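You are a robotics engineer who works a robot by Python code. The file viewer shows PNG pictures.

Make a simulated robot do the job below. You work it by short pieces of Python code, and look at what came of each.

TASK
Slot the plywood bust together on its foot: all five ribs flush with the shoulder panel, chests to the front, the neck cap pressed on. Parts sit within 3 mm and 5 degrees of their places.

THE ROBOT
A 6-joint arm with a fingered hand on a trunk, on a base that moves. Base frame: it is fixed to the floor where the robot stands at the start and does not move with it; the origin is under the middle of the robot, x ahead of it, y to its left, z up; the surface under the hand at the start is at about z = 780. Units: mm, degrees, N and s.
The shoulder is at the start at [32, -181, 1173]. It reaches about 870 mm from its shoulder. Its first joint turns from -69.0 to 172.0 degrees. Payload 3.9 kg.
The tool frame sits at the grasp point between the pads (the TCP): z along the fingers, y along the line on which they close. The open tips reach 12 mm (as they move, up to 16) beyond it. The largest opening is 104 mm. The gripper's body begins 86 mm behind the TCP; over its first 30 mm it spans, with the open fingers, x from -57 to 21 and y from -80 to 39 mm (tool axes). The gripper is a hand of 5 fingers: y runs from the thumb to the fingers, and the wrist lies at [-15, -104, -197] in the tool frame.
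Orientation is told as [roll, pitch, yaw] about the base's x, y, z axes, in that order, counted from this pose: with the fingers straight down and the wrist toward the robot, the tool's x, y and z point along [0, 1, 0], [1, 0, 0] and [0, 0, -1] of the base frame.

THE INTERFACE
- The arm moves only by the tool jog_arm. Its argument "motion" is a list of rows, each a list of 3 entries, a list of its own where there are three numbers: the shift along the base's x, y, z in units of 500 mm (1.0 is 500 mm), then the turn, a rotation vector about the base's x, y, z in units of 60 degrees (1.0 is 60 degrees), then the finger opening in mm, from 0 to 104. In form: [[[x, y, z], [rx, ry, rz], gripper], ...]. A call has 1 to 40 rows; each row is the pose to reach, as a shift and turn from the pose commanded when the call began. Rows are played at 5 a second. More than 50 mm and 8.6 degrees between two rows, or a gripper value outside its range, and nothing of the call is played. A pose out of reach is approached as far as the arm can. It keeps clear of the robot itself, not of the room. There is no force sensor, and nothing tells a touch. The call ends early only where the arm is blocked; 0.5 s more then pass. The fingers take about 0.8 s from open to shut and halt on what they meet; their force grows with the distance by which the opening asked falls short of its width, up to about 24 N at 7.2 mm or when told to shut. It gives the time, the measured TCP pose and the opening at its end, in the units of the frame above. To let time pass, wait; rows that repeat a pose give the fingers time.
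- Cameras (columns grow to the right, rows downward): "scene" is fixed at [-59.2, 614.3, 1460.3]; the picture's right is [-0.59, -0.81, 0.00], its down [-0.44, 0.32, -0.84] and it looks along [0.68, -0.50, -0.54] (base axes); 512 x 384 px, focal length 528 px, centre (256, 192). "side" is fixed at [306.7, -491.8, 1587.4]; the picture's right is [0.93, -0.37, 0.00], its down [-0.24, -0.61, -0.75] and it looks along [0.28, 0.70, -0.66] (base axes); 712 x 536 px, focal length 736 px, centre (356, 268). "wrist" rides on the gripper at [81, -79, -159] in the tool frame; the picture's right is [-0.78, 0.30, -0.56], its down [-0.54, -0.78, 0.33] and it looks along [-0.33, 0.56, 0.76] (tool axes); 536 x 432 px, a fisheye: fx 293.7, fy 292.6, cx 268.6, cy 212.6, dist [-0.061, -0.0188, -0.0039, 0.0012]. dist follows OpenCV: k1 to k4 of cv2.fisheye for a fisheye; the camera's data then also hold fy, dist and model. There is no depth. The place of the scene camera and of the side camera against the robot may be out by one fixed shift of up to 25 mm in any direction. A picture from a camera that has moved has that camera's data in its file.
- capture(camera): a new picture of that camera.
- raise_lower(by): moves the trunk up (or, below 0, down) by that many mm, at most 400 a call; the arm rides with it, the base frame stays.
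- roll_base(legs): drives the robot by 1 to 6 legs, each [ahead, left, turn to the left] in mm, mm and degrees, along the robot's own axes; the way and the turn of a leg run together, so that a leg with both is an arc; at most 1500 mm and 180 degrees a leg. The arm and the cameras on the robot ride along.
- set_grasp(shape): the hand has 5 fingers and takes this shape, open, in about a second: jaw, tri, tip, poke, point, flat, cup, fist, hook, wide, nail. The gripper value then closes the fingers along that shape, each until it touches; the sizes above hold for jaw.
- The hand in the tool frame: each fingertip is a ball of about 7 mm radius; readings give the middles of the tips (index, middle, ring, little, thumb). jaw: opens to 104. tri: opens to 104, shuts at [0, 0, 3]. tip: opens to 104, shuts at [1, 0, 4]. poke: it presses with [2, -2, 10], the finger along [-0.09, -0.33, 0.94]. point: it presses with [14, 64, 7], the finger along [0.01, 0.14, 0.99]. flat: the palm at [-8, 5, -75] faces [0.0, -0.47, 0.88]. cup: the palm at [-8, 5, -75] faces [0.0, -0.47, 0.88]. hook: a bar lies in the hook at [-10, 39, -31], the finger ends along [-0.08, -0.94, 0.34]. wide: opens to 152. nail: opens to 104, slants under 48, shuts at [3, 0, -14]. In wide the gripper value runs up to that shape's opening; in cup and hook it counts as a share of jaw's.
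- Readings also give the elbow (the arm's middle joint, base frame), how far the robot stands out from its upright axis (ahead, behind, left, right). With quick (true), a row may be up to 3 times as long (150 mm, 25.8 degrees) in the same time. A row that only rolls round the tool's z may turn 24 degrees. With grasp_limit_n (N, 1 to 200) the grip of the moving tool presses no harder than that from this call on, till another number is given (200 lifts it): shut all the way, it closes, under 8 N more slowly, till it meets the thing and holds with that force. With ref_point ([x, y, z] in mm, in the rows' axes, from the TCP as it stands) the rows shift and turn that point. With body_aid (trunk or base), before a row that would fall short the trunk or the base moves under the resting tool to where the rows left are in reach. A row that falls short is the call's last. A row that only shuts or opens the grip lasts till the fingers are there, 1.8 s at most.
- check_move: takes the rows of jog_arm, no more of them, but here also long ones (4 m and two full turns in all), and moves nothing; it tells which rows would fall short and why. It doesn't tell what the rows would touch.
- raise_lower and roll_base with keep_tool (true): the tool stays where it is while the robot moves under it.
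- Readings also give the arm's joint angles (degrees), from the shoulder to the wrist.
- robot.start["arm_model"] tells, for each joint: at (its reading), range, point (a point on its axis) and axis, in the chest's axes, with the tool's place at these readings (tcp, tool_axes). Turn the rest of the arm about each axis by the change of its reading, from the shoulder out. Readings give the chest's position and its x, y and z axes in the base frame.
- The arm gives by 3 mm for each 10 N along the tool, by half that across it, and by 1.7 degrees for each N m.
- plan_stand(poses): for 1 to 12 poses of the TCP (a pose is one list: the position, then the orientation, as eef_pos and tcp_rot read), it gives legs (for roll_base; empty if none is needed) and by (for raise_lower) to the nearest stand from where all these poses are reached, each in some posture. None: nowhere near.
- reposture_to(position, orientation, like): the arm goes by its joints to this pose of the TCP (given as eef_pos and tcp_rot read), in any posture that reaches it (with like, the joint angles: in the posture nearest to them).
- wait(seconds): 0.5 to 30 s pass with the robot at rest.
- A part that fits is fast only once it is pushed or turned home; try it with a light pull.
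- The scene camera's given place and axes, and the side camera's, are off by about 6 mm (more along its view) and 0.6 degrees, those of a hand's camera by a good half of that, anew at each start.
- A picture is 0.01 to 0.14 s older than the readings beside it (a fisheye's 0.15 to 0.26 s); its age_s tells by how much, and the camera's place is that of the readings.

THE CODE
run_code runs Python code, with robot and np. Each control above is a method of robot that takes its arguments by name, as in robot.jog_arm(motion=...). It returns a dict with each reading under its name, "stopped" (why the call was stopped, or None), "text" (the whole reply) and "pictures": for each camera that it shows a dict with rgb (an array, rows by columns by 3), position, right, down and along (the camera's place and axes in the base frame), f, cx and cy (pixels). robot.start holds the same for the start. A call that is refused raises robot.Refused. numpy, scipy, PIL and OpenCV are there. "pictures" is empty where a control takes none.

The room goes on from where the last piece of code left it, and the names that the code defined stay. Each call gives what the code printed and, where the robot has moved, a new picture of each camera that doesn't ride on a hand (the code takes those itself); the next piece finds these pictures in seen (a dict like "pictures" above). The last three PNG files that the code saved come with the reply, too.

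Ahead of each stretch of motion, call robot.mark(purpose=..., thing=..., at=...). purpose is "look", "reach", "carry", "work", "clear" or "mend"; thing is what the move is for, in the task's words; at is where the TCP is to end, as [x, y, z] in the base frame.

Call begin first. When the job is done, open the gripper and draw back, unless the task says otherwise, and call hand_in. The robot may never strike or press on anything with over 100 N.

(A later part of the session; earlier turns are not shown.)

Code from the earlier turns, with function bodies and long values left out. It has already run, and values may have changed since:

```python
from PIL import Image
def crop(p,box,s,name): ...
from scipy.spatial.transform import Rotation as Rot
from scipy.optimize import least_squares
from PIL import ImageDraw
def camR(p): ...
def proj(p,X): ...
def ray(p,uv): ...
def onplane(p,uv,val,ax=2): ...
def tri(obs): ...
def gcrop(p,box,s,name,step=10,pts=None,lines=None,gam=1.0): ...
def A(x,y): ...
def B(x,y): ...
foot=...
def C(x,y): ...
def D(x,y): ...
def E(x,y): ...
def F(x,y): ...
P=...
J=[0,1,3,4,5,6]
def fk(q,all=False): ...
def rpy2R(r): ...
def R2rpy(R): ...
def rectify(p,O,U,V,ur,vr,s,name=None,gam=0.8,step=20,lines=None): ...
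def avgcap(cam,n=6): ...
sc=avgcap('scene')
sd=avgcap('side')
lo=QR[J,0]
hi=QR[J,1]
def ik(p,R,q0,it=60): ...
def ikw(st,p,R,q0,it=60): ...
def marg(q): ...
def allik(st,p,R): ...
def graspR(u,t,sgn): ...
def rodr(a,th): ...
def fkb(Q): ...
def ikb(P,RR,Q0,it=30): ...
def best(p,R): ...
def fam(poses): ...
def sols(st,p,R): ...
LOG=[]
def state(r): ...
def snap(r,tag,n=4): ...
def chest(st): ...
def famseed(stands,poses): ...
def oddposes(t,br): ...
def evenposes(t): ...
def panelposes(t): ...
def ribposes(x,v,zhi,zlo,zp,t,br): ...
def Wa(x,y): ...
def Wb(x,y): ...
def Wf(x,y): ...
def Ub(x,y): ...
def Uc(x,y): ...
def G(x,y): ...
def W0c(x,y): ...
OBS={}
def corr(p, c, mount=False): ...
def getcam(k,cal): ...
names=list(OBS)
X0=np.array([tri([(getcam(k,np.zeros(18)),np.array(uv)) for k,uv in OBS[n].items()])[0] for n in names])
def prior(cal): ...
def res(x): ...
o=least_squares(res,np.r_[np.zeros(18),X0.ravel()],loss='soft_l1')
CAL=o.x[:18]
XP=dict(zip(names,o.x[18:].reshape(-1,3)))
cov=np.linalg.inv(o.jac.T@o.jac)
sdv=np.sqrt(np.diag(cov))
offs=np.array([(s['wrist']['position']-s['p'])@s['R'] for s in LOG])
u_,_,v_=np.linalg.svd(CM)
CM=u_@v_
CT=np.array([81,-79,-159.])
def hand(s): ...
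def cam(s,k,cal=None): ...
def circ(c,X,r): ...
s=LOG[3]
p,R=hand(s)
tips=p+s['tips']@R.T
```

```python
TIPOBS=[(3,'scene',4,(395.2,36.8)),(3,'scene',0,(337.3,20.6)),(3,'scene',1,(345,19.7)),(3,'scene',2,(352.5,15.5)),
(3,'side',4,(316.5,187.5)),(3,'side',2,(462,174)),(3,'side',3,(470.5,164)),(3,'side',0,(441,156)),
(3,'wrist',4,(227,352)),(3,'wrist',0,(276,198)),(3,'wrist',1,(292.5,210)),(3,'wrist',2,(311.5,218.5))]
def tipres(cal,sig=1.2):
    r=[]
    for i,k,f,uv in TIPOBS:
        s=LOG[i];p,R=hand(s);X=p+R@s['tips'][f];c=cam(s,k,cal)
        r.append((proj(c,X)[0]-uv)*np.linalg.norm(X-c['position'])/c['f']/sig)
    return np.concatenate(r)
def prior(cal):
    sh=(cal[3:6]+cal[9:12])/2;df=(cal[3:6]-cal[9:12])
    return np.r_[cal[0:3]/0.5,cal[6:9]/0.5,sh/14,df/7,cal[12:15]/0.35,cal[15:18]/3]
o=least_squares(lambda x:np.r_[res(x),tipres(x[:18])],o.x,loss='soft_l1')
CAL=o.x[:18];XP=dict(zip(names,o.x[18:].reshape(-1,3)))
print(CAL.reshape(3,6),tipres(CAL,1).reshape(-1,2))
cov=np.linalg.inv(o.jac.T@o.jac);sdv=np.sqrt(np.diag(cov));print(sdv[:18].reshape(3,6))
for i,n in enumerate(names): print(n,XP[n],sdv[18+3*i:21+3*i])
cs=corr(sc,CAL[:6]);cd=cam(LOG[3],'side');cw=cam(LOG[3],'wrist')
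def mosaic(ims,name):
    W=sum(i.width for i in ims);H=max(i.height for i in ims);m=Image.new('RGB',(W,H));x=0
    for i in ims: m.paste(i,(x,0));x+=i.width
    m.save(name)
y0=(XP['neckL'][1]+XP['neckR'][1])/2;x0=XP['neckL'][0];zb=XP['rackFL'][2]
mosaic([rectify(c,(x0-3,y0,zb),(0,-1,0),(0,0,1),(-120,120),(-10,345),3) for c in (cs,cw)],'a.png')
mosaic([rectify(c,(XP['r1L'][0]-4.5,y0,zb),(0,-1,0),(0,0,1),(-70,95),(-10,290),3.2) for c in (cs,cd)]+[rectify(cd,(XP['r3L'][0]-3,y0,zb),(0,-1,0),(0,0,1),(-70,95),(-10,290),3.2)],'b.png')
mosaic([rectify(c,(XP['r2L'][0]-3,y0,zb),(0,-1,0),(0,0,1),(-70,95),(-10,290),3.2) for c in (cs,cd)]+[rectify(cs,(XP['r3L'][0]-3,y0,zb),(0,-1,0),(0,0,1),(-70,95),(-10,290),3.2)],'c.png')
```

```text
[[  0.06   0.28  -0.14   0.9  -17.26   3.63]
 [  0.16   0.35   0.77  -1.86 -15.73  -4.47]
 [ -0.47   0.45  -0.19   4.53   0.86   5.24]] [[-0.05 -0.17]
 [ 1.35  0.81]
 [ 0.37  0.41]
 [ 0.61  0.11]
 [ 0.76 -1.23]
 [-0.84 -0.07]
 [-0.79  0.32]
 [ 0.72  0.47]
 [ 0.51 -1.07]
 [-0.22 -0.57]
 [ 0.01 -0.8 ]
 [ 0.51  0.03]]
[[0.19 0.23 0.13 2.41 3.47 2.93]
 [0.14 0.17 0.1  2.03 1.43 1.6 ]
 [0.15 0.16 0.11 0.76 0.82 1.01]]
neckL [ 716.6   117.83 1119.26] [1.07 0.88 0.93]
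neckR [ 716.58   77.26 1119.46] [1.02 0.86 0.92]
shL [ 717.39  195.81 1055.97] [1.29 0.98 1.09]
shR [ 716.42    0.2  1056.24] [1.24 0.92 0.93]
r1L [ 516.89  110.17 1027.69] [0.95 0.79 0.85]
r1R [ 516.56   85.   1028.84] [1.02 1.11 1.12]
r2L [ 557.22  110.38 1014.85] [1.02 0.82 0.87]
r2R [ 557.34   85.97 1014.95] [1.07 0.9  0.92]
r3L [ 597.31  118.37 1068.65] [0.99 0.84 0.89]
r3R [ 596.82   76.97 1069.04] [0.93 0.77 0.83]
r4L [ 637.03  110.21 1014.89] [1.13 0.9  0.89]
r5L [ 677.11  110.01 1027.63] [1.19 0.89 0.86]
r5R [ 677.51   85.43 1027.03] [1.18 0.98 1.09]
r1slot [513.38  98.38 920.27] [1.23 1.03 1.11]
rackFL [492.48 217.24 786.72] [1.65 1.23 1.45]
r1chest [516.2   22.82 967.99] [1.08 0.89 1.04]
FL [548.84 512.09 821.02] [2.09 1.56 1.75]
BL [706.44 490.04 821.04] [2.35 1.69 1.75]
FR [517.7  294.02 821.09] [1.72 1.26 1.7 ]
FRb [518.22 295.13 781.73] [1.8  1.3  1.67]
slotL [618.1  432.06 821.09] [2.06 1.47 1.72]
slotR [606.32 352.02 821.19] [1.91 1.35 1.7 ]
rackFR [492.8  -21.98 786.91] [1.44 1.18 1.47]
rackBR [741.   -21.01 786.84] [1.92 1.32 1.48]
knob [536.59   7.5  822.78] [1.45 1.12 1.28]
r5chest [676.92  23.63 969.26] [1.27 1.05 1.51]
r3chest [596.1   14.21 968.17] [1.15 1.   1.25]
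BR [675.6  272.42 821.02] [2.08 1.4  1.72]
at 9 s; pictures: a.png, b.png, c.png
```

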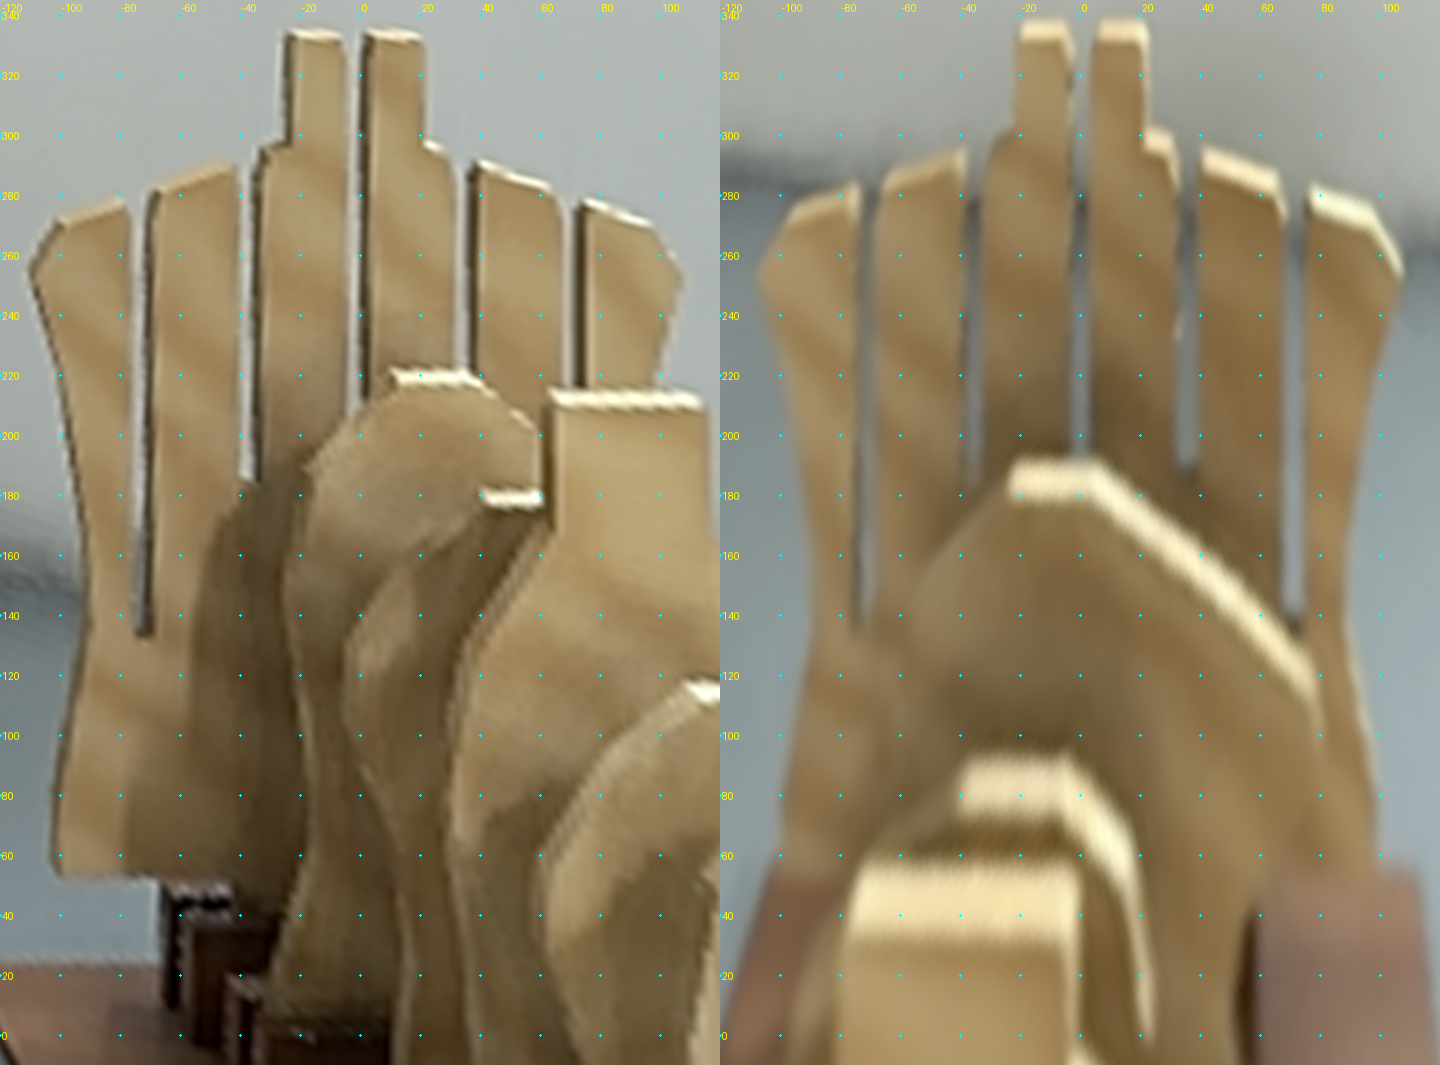

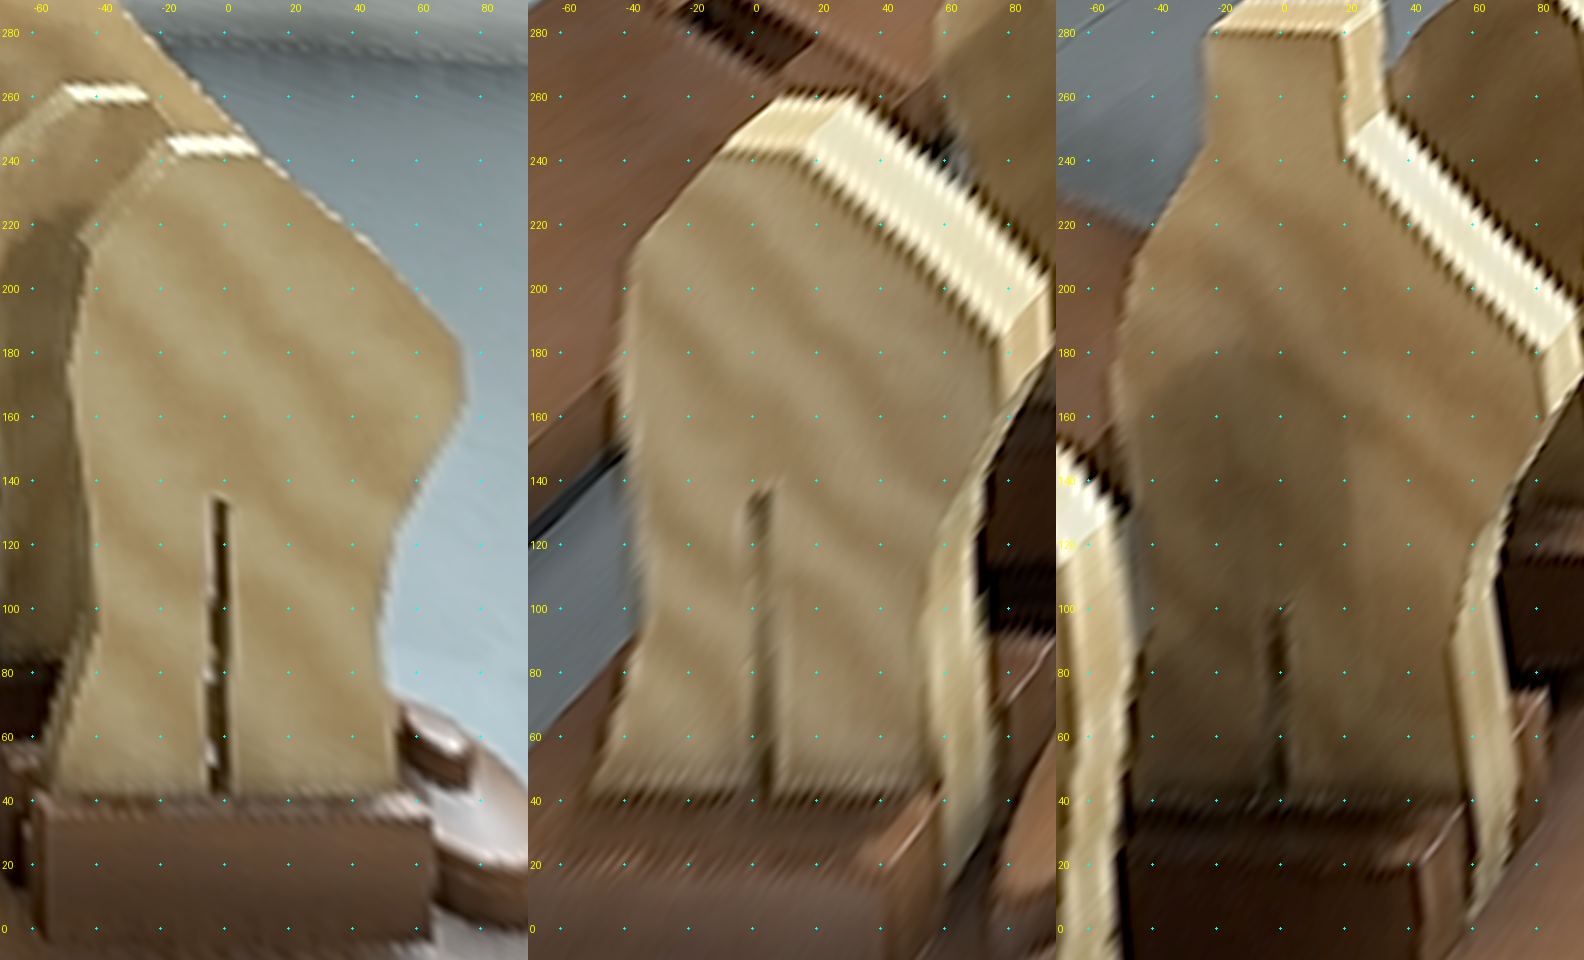

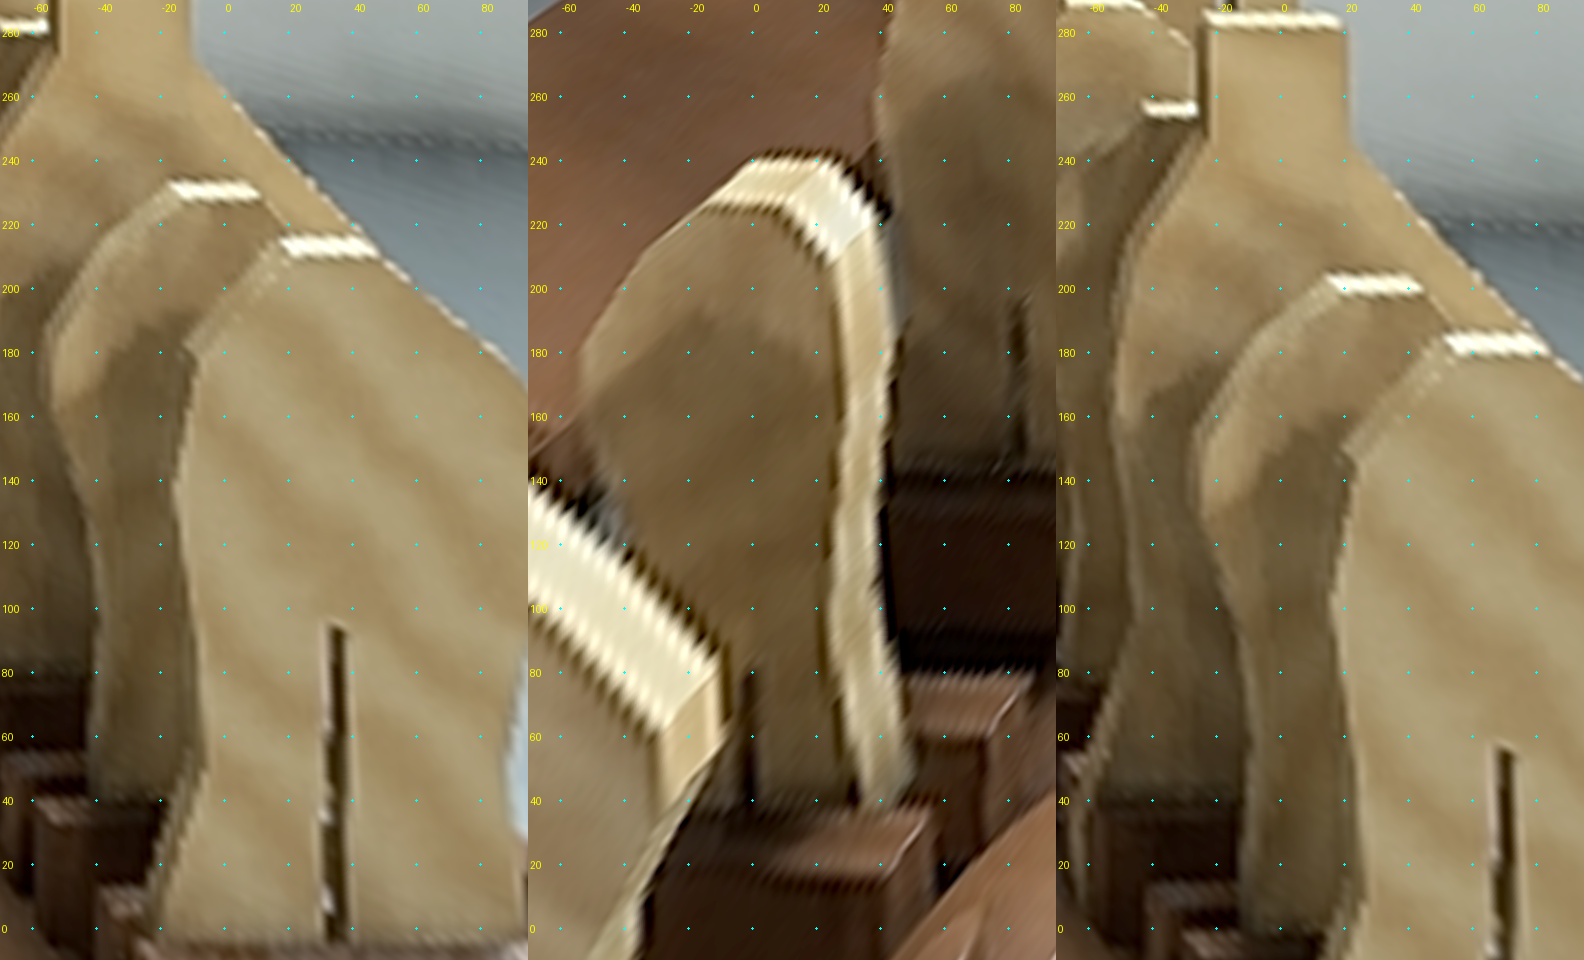

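```python
from scipy.spatial.transform import Slerp
from scipy.ndimage import gaussian_filter1d
CUR={'s':LOG[-1],'g':104.}
def mkpath(wps,p0,R0_,g0,v=42,w=7.5,blend=20,ease=3):
    # wps: (p,R,grip); returns a smooth list of poses, one per row
    P=[np.array(p0,float)];Rs=[R0_];Gs=[g0]
    for p,R,g in wps:
        P.append(P[-1] if p is None else np.array(p,float));Rs.append(Rs[-1] if R is None else R);Gs.append(Gs[-1] if g is None else g)
    DP=[];DQ=[];DG=[]
    for i in range(len(P)-1):
        ang=np.degrees(Rot.from_matrix(Rs[i+1]@Rs[i].T).magnitude())
        n=max(2,int(max(np.linalg.norm(P[i+1]-P[i]),ang*v/w)))
        t=np.arange(n)/n
        DP.append(P[i]+t[:,None]*(P[i+1]-P[i]));DQ.append(Slerp([0,1],Rot.from_matrix([Rs[i],Rs[i+1]]))(t).as_quat());DG.append(Gs[i]+t*(Gs[i+1]-Gs[i]))
    DP=np.vstack(DP+[P[-1][None]]);DQ=np.vstack(DQ+[Rot.from_matrix(Rs[-1]).as_quat()[None]]);DG=np.concatenate(DG+[[Gs[-1]]])
    for i in range(1,len(DQ)):
        if DQ[i]@DQ[i-1]<0: DQ[i]*=-1
    if blend>0 and len(wps)>1:
        k=min(int(3*blend),len(DP)-1)
        def sm(A):
            B=np.concatenate([2*A[0]-A[k:0:-1],A,2*A[-1]-A[-2:-k-2:-1]]);return gaussian_filter1d(B,blend/2,axis=0)[k:-k]
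        DP=sm(DP);DQ=sm(DQ)
    DQ/=np.linalg.norm(DQ,axis=1,keepdims=True);RR=Rot.from_quat(DQ)
    ds=np.maximum(np.linalg.norm(np.diff(DP,axis=0),axis=1)/v,np.degrees((RR[1:]*RR[:-1].inv()).magnitude())/w)+1e-9
    S=np.r_[0,np.cumsum(ds)];L=S[-1]
    for n in range(1,200):
        sp=np.minimum(1,np.minimum(np.arange(1,n+1),np.arange(n,0,-1))/ease)
        if sp.sum()>=L: break
    ss=np.minimum(np.cumsum(sp)/sp.sum()*L,L)
    sl=Slerp(S,RR)
    out=[(np.array([np.interp(x,S,DP[:,k]) for k in range(3)]),sl(x).as_matrix(),float(np.interp(x,S,DG))) for x in ss]
    out[-1]=(P[-1],Rs[-1],Gs[-1])
    return out
def torows(path,p0,R0_):
    return [[((p-p0)/500).tolist(),(np.degrees(Rot.from_matrix(R@R0_.T).as_rotvec())/60).tolist(),float(np.clip(g,0,104))] for p,R,g in path]
def simq(path,s=None,q0=None,ch=None):
    s=s or CUR['s'];q=np.array(s['q'] if q0 is None else q0,float);out=[]
    for p,R,g in path:
        q,ok=ikw(ch or s['ch'],p,R,q);out.append(np.r_[q[J],ok])
    return np.array(out)
def plan(wps,show=True,start=None,**kw):
    p0,R0_=start or hand(CUR['s']);path=mkpath(wps,p0,R0_,CUR['g'],**kw);rows=torows(path,p0,R0_)
    if show:
        Q=simq(path);print('rows',len(rows),'ik ok',Q[:,6].all(),'margin',np.minimum(Q[:,:6]-lo,hi-Q[:,:6]).min(0).round(),'max step',np.abs(np.diff(Q[:,:6],axis=0)).max().round() if len(Q)>1 else 0,'end',Q[-1,:6].round())
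    return path,rows
def report(r,s):
    p,R=hand(s);print(s['tag'],len(LOG)-1,'t',r['time'],'stopped',r['stopped'],'| hand',p,R2rpy(R),'| read',s['p'],s['rpy'],'gap',s['gap'],'q',s['q'][J],'base',s['base'],'chest z',s['ch'][0][2])
def go(wps,tag,force=False,start=None,jog={},**kw):
    path,rows=plan(wps,start=start,**kw)
    assert len(rows)<=40
    c=robot.check_move(motion=rows)
    if not force and ('short' in c['text'].lower() and 'no row' not in c['text'].lower() and 'none' not in c['text'].lower()):
        print('CHECK:',c['text']);return None
    r=robot.jog_arm(motion=rows,**jog);CUR['g']=rows[-1][2];CUR['cmd']=(path[-1][0],path[-1][1])
    s=snap(r,tag);CUR['s']=s;CUR['r']=r;report(r,s)
    if r['stopped'] or 'short' in r['text']: print(r['text'])
    return s
path,rows=plan([([716.6,97.5,1175],rpy2R([0,0,0]),46),([716.6,97.5,1142],None,44)])
c=robot.check_move(motion=rows);print(c.keys());print(c['text'])
```

```text
rows 9 ik ok True margin [ 90.  35.  20. 132.   5. 151.] max step 21.0 end [ 78.  12.  22.  -2. -64.   8.]
dict_keys(['stopped', 'text', 'every row is in reach', 'fingertips at the last pose, as now bent (base frame)', 'pictures'])
every row is in reach
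fingertips at the last pose, as now bent (base frame): [[773.0, 106.0, 1142.0], [774.0, 89.0, 1141.0], [774.0, 72.0, 1145.0], [771.0, 57.0, 1164.0], [656.0, 100.0, 1142.0]]
at 9 s; pictures: scene, side
```

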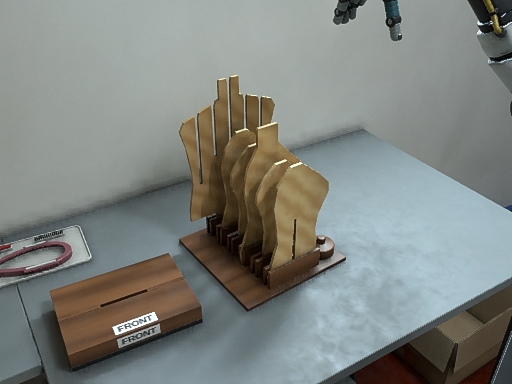

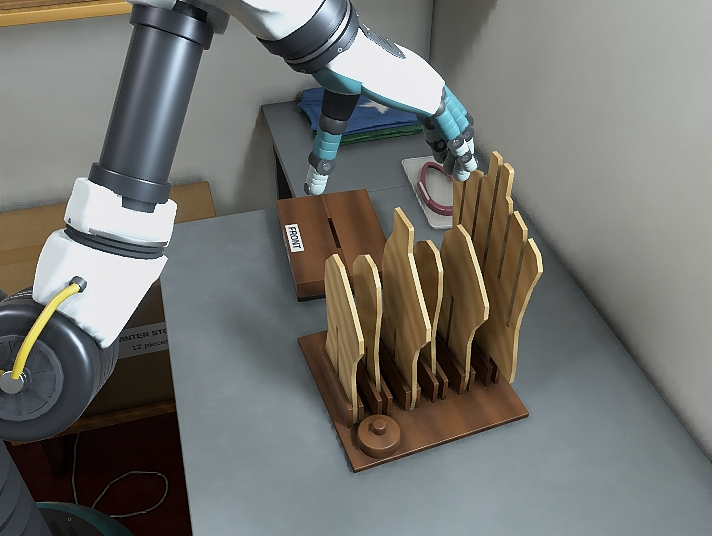

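```python
def go(wps,tag,start=None,jog={},**kw):
    path,rows=plan(wps,start=start,**kw)
    assert len(rows)<=40
    c=robot.check_move(motion=rows)
    if not c['text'].startswith('every row is in reach'):
        print('CHECK:',c['text']);return None
    r=robot.jog_arm(motion=rows,**jog);CUR['g']=rows[-1][2];CUR['cmd']=(path[-1][0],path[-1][1])
    s=snap(r,tag);CUR['s']=s;CUR['r']=r;report(r,s)
    if r['stopped'] or 'short' in r['text']: print(r['text'])
    return s
def after(r,tag):
    s=snap(r,tag);CUR['s']=s;CUR['r']=r;report(r,s)
    if r['stopped'] or 'short' in r['text']: print(r['text'])
    return s
robot.mark(purpose='reach',thing='shoulder panel',at=[717,98,1097])
s=after(robot.roll_base(legs=[[0,0,27.5]]),'standA')
s['wrist']=avgcap('wrist',10)
c=cam(s,'wrist')
gcrop(c,(0,0,536,432),2.4,'a.png',step=0,pts=proj(c,np.array(list(XP.values()))))
plan([([716.6,97.5,1175],rpy2R([0,0,0]),46),([716.6,97.5,1097],None,44)]);
```

```text
standA 4 t 10.4 stopped None | hand [ 569.54  278.25 1234.01] [ 0.12  0.15 27.34] | read [ 569.8  278.8 1235.1] [ 0.1 -0.1 27.3] gap 103.4 q [  40.9   44.6  109.1   35.9 -111.    25.1] base [-93.2, 245.0, 45.9] chest z 1345.2
rows 10 ik ok True margin [ 93.  70.  37. 124.   7. 141.] max step 8.0 end [ 27.  58.  73.  33. -75.  31.]
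at 10 s; pictures: scene, side, a.png
```

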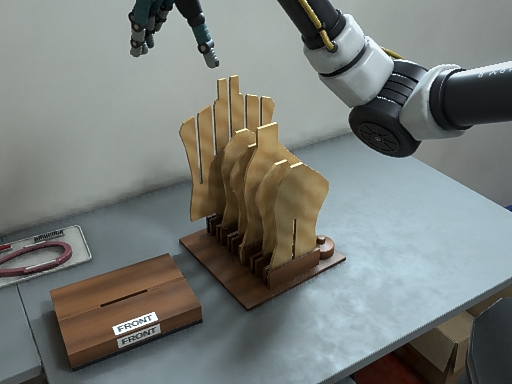

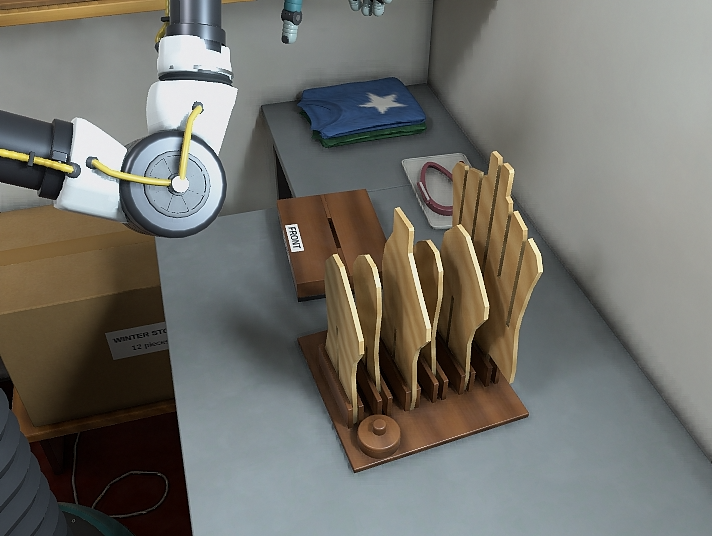

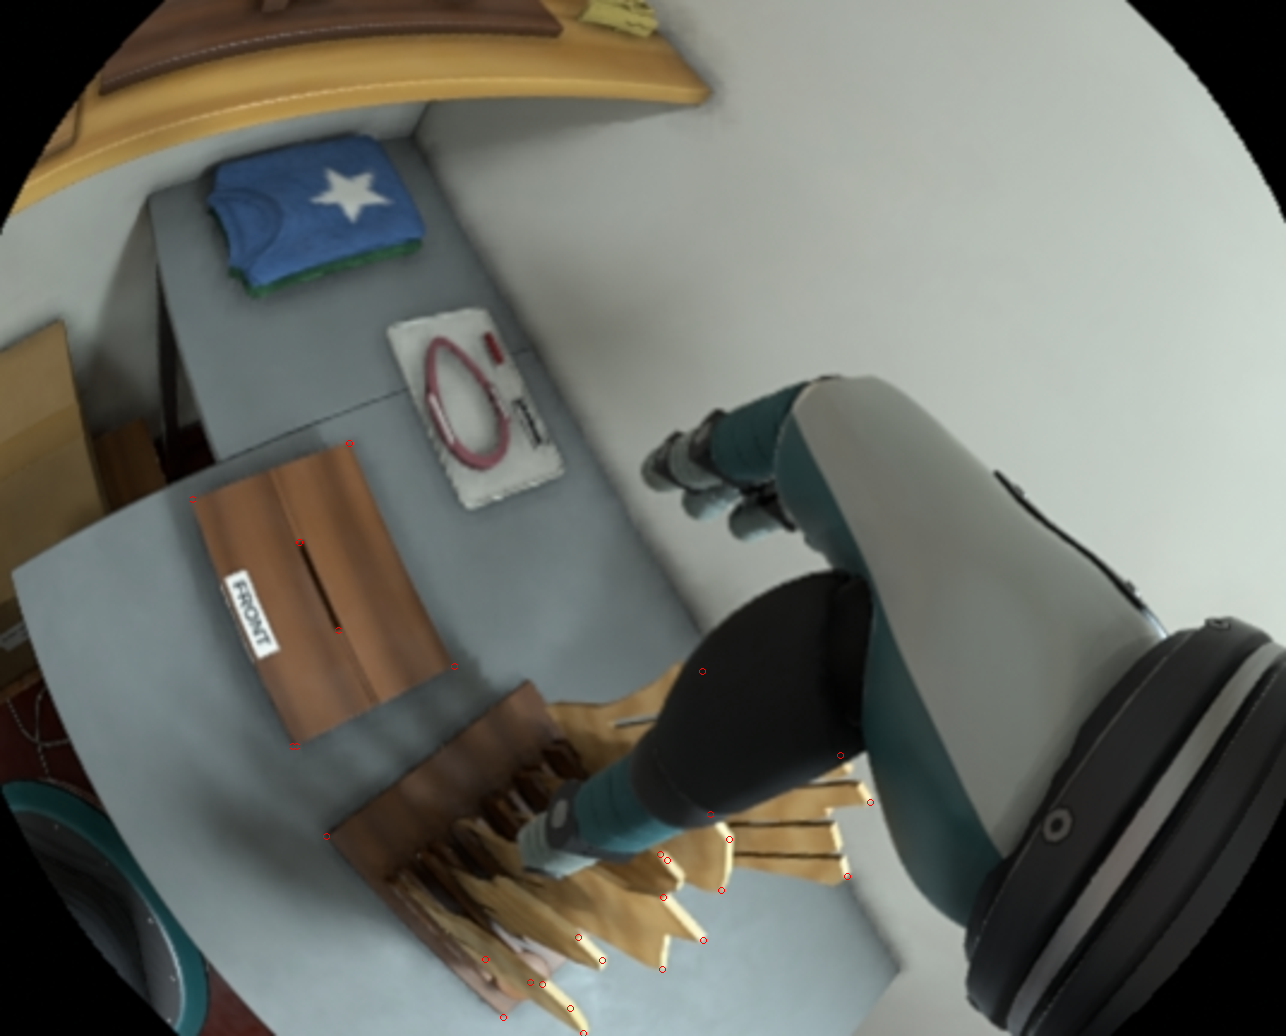

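```python
from scipy.ndimage import map_coordinates
import scipy.sparse as sp
PAR={}
PAR['cal']=CAL.copy();PAR['T']=np.array([6.]);PAR['sw']=np.array([6.8]);PAR['pitch']=np.array([35.5,71.]);PAR['sd']=np.array([100.,133,81])
PAR['pan']=np.array([[98,0],[97,17],[87,83],[93,140],[100,175],[107,201],[98,217],[76.5,225],[65.5,229],[41,238],[30,242],[20.5,244],[20.5,280],[5.5,280.]]).ravel()
PAR['tab']=np.array([40,52,3,8.])   # half width, length, chamfer width, chamfer length
PAR['mouth']=np.array([2.5,10.])
PAR['inner']=np.array([[57,0],[53,45],[48,90],[52,122],[75,165],[73,183],[47,212],[12.5,241],[-12.5,241],[-39,211],[-43,175],[-39,130],[-36,92],[-48,45],[-55,0.]]).ravel()
PAR['centre']=np.array([[59,0],[56,45],[53,90],[57,122],[80,163],[79,181],[50,211],[20.5,243],[20.5,281],[-20.5,281],[-20.5,243],[-43,211],[-48,175],[-44,130],[-41,92],[-52,45],[-59,0.]]).ravel()
PAR['outer']=np.array([[42,0],[39,45],[36,90],[39,122],[53,165],[52,183],[33,212],[12.5,228],[-12.5,228],[-27,211],[-30,175],[-27,130],[-25,92],[-34,45],[-39,0.]]).ravel()
PAR['footdim']=np.array([220,160,39.5,81,7.])
PAR['rackdim']=np.array([239,248.5,6.5])
def panel_poly(P_):
    v=P_['pan'].reshape(-1,2);h=P_['sw'][0]/2;a,b=P_['pitch'];d=P_['sd'];tw,tl,cw_,cl=P_['tab']
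    H=[(tw-cw_,-tl),(tw,-tl+cl),(tw,0),(v[0,0],0)]+[tuple(x) for x in v[1:8]]+[(b+h,v[7,1]-11),(b+h,d[2]),(b-h,d[2]),(b-h,v[8,1]-11),tuple(v[8]),tuple(v[9]),(a+h,v[9,1]-11),(a+h,d[1]),(a-h,d[1]),(a-h,v[10,1]-11),tuple(v[10]),tuple(v[11]),tuple(v[12]),(v[13,0],v[12,1]),(h,v[12,1]-10),(h,d[0])]
    H=np.array(H);return [np.vstack([H,H[::-1]*[-1,1]])]
def rib_poly(P_,kind):
    v=P_[kind].reshape(-1,2).copy();v[0,1]=0;v[-1,1]=0;h=P_['sw'][0]/2;d=P_['sd'][{'centre':0,'inner':1,'outer':2}[kind]];m,l=P_['mouth']
    return [np.vstack([v,[(-h-m,0),(-h,l),(-h,d),(h,d),(h,l),(h+m,0)]])]
def rect(a,b): return np.array([(-a/2,-b/2),(a/2,-b/2),(a/2,b/2),(-a/2,b/2)])
KIND={'r1':'inner','r2':'outer','r3':'centre','r4':'outer','r5':'inner'}
def shape(P_,name):
    if name=='panel': return panel_poly(P_),P_['T'][0]
    if name in KIND: return rib_poly(P_,KIND[name]),P_['T'][0]
    if name=='foot': f=P_['footdim'];return [rect(f[0],f[1]),rect(f[3],f[4])[::-1]],f[2]
    if name=='rack': f=P_['rackdim'];return [rect(f[0],f[1])],f[2]
    if name=='wall': return [rect(120,36)],6.
# a pose is [x,y,z,rx,ry,rz]: origin and a rotation vector (deg); local axes: u, n (thickness), w
def T_of(v): return np.array(v[:3]),Rot.from_rotvec(np.radians(v[3:])).as_matrix()
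def v_of(p,R): return np.r_[p,np.degrees(Rot.from_matrix(R).as_rotvec())]
def Rz(a): return Rot.from_euler('z',a,degrees=True).as_matrix()
FLAT=np.array([[0,1,0],[0,0,1],[1,0,0.]]).T   # u along +y, n up, w along +x
def pose(P_,name,key,s):
    if name=='foot': v=P_[key];return np.array([v[0],v[1],v[2]-P_['footdim'][2]/2]),Rz(v[3])@FLAT
    if name=='rack': v=P_[key];return np.array([v[0],v[1],v[2]-P_['rackdim'][2]/2]),Rz(v[3])@FLAT
    p,R=T_of(P_[key])
    if key.startswith('h_'):
        hp,hR=handP(P_,s);return hp+hR@p,hR@R
    return p,R
def handP(P_,s):
    if 'hand' not in s: s['hand']=hand(s)
    return s['hand']
PAR['foot']=np.array([612.2,392,821,-8.1]);PAR['rack']=np.array([616.7,98,787,0.])
PAR['panel0']=v_of([716.6,97.6,839],Rz(-90))
for n,x,a in [('r1',516.5,-90),('r2',557,90),('r3',597,-90),('r4',637,90),('r5',677,-90)]: PAR[n+'0']=v_of([x,97.7,787],Rz(a))
WALLS=[(np.array([x+d,97.7,805.]),Rz(-90)) for x in (516.7,556.7,596.7,636.7,676.7,716.7) for d in (-7,7)]
def inside(polys,uv):
    c=np.zeros(len(uv),bool)
    for V in polys:
        A_=V;B_=np.roll(V,-1,0);x=uv[:,0:1];y=uv[:,1:2]
        with np.errstate(all='ignore'):
            c^=((((A_[:,1]>y)!=(B_[:,1]>y))&(x<(B_[:,0]-A_[:,0])*(y-A_[:,1])/(B_[:,1]-A_[:,1])+A_[:,0])).sum(1)%2).astype(bool)
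    return c
def occluded(cp,X,solids,eps=1.5):
    occ=np.zeros(len(X),bool);L=np.linalg.norm(X-cp,axis=1)
    for polys,T,p,R in solids:
        a=(cp-p)@R;d=(X-cp)@R
        for n0 in np.linspace(-T/2,T/2,5 if T<10 else 9):
            with np.errstate(all='ignore'): t=(n0-a[1])/d[:,1]
            m=(t>0)&(t<1-eps/L)&~occ
            if m.any(): occ[np.where(m)[0][inside(polys,(a+t[m,None]*d[m])[:,[0,2]])]]=True
    return occ
def edge_arrays(polys):
    return np.vstack(polys),np.vstack([np.roll(V,-1,0) for V in polys])
def pts_of(polys,T,p,R,e,t,f):
    A_,B_=edge_arrays(polys);uv=A_[e]+t[:,None]*(B_[e]-A_[e])
    return p+np.c_[uv[:,0],f*T/2,uv[:,1]]@R.T
def solids_of(P_,s,objs):
    return [shape(P_,n)+pose(P_,n,k,s) for n,k in objs]+[shape(P_,'wall')+w for w in WALLS]
def samples(P_,s,k,objs,name,key,step=2.5,minwall=2.6):
    c=cam(s,k,P_['cal']);polys,T=shape(P_,name);p,R=pose(P_,name,key,s);A_,B_=edge_arrays(polys)
    a=(c['position']-p)@R;near=1. if a[1]>0 else -1.
    E_=[];Tt=[];Ff=[]
    for e in range(len(A_)):
        e2=np.array([e,e]);uv=proj(c,pts_of(polys,T,p,R,e2,np.array([0,1.]),np.array([near,near])));L=np.linalg.norm(uv[1]-uv[0])
        if L<4.5 or L>2000: continue
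        n=max(1,int((L-4)/step));tt=(2+(np.arange(n)+.5)*(L-4)/n)/L
        for f in (near,-near): E_+=[e]*n;Tt+=list(tt);Ff+=[f]*n
    e=np.array(E_,int);t=np.array(Tt);f=np.array(Ff)
    if len(e)==0: return None
    X=pts_of(polys,T,p,R,e,t,f);uv=proj(c,X);tg=proj(c,pts_of(polys,T,p,R,e,t+0.01,f))-uv;tg/=np.linalg.norm(tg,axis=1,keepdims=True)
    d=B_[e]-A_[e];d/=np.linalg.norm(d,axis=1,keepdims=True);n3=np.c_[d[:,1],0*t,-d[:,0]]@R.T
    nr=np.c_[tg[:,1],-tg[:,0]];nr*=np.sign(((proj(c,X+0.1*n3)-uv)*nr).sum(1))[:,None]
    wallvis=((c['position']-X)*n3).sum(1)>0
    ww=np.abs(((proj(c,pts_of(polys,T,p,R,e,t,-f))-uv)*nr).sum(1))
    typ=np.where(f==near,np.where(wallvis,1,0),2)  # 0 face against the background, 1 face against wall, 2 wall against background
    ok=(typ==0)|(wallvis&(ww>minwall))|((typ==2)&wallvis&(ww<0.5))
    if name=='foot': ok=np.where(e>=4,f==near,ok)
    H,W=c['rgb'].shape[:2];ok&=(uv[:,0]>4)&(uv[:,0]<W-4)&(uv[:,1]>4)&(uv[:,1]<H-4)&((X-c['position'])@c['along']>0)
    if k=='wrist': ok&=np.hypot(uv[:,0]-c['cx'],uv[:,1]-c['cy'])<283
    sol=solids_of(P_,s,objs);others=[x for x,o_ in zip(sol,list(objs)+[None]*12) if o_!=(name,key)];me=[shape(P_,name)+(p,R)]
    dist=np.linalg.norm(X-c['position'],axis=1)[:,None];pw=dist/c['f']
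    vd=(X-c['position'])/dist;nperp=n3-(n3*vd).sum(1,keepdims=True)*vd
    t3=np.c_[d[:,0],0*t,d[:,1]]@R.T;nperp=np.cross(t3,vd);nperp/=np.linalg.norm(nperp,axis=1,keepdims=True);nperp*=np.sign(((proj(c,X+0.1*nperp)-uv)*nr).sum(1))[:,None]
    for o_ in (-2,0,2):
        i=np.where(ok)[0];ok[i]&=~occluded(c['position'],X[i]+o_*pw[i]*nperp[i],others)
    if name!='foot':
        i=np.where(ok&(typ==2))[0];ok[i]&=~occluded(c['position'],X[i]+0.3*n3[i]+1.5*pw[i]*nperp[i],me,eps=0.2)
    i=np.where(ok)[0]
    return dict(s=s,k=k,name=name,key=key,e=e[i],t=t[i],f=f[i],uv=uv[i],nr=nr[i],tg=tg[i],typ=typ[i],pw=pw[i,0])
def measure(S,rad=2.0,thr=5):
    img=S['s'][S['k']]['rgb'].astype(float);o_=np.arange(-rad-1,rad+1.01,0.25);uv=S['uv'];n=len(uv)
    def prof(a):
        Q=uv[:,None]+o_[None,:,None]*S['nr'][:,None]+a*S['tg'][:,None]-0.5
        return np.stack([map_coordinates(img[...,ch],[Q[...,1],Q[...,0]],order=1,mode='nearest') for ch in range(3)],-1)
    pr=[prof(a) for a in (-1.2,-0.4,0.4,1.2)];I=gaussian_filter1d(np.mean(pr,0),1.6,axis=1,mode='nearest')
    g=np.linalg.norm(np.gradient(I,0.25,axis=1),axis=2);gt=np.linalg.norm(pr[3]-pr[0],axis=2)/2.4
    pk=np.zeros_like(g,bool);pk[:,4:-4]=(g[:,4:-4]>=g[:,3:-5])&(g[:,4:-4]>g[:,5:-3])
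    j=np.argmax(np.where(pk,g*np.exp(-0.5*(o_/(rad*0.8))**2),-1),1);j=np.clip(j,4,len(o_)-5);r_=np.arange(n)
    a,b,c_=g[r_,j-1],g[r_,j],g[r_,j+1];off=o_[j]+0.25*0.5*(a-c_)/np.minimum(a-2*b+c_,-1e-6)
    inn=I[r_,np.maximum(j-7,0)];wood=(inn[:,0]-inn[:,2]>14)&(inn[:,0]>=inn[:,1]-2)
    ok=pk[r_,j]&(b>thr)&wood&(gt[r_,j]<0.45*b)
    out={k_:(v[ok] if isinstance(v,np.ndarray) else v) for k_,v in S.items()}
    out['tgt']=(uv+off[:,None]*S['nr'])[ok];out['wt']=np.minimum(1,b[ok]/18);out['off']=off[ok]
    return out
def eres(P_,M):
    polys,T=shape(P_,M['name']);p,R=pose(P_,M['name'],M['key'],M['s']);c=cam(M['s'],M['k'],P_['cal'])
    dp=P_.get('d_%d'%M['s']['i']) if M['k']=='wrist' else None
    if dp is not None and not M['key'].startswith('h_'): c=corr(c,dp,True)
    return ((proj(c,pts_of(polys,T,p,R,M['e'],M['t'],M['f']))-M['tgt'])*M['nr']).sum(1)
def overlay(s,k,objs,box,sf,name,Ms=None,gam=0.85,P_=None):
    P_=P_ or PAR;c=cam(s,k,P_['cal']);sol=solids_of(P_,s,objs)
    a=(255*(c['rgb']/255.)**gam).astype(np.uint8);im=Image.fromarray(a).crop(box);im=im.resize((int(im.width*sf),int(im.height*sf)),Image.BICUBIC);d=ImageDraw.Draw(im)
    for polys,T,p,R in sol[:len(objs)]:
        A_,B_=edge_arrays(polys);L=np.linalg.norm(B_-A_,axis=1);e=np.concatenate([[i]*max(2,int(l/1.5)) for i,l in enumerate(L)]).astype(int);t=np.concatenate([np.arange(max(2,int(l/1.5)))/max(2,int(l/1.5)) for l in L])
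        for f in (1,-1):
            X=pts_of(polys,T,p,R,e,t,np.full(len(e),f));X=X[~occluded(c['position'],X,sol)]
            for u,v in (proj(c,X)-box[:2])*sf: d.rectangle([u-.5,v-.5,u+.5,v+.5],fill=(255,0,0))
    for M in Ms or []:
        if M['s'] is s and M['k']==k:
            for u,v in (M['tgt']-box[:2])*sf: d.ellipse([u-1.5,v-1.5,u+1.5,v+1.5],fill=(0,255,0))
    if name: im.save(name)
    return im
for i,s in enumerate(LOG): s['i']=i
OBJ0=[('foot','foot'),('rack','rack'),('panel','panel0')]+[(n,n+'0') for n in KIND]
LOG[3]['scene']=sc
overlay(LOG[3],'scene',OBJ0,(160,65,360,320),4.6,'a.png')
overlay(LOG[4],'side',OBJ0,(270,140,555,480),3.6,'b.png')
overlay(LOG[4],'wrist',OBJ0,(70,175,380,432),4,'c.png')
```

```text
at 10 s; pictures: a.png, b.png, c.png
```

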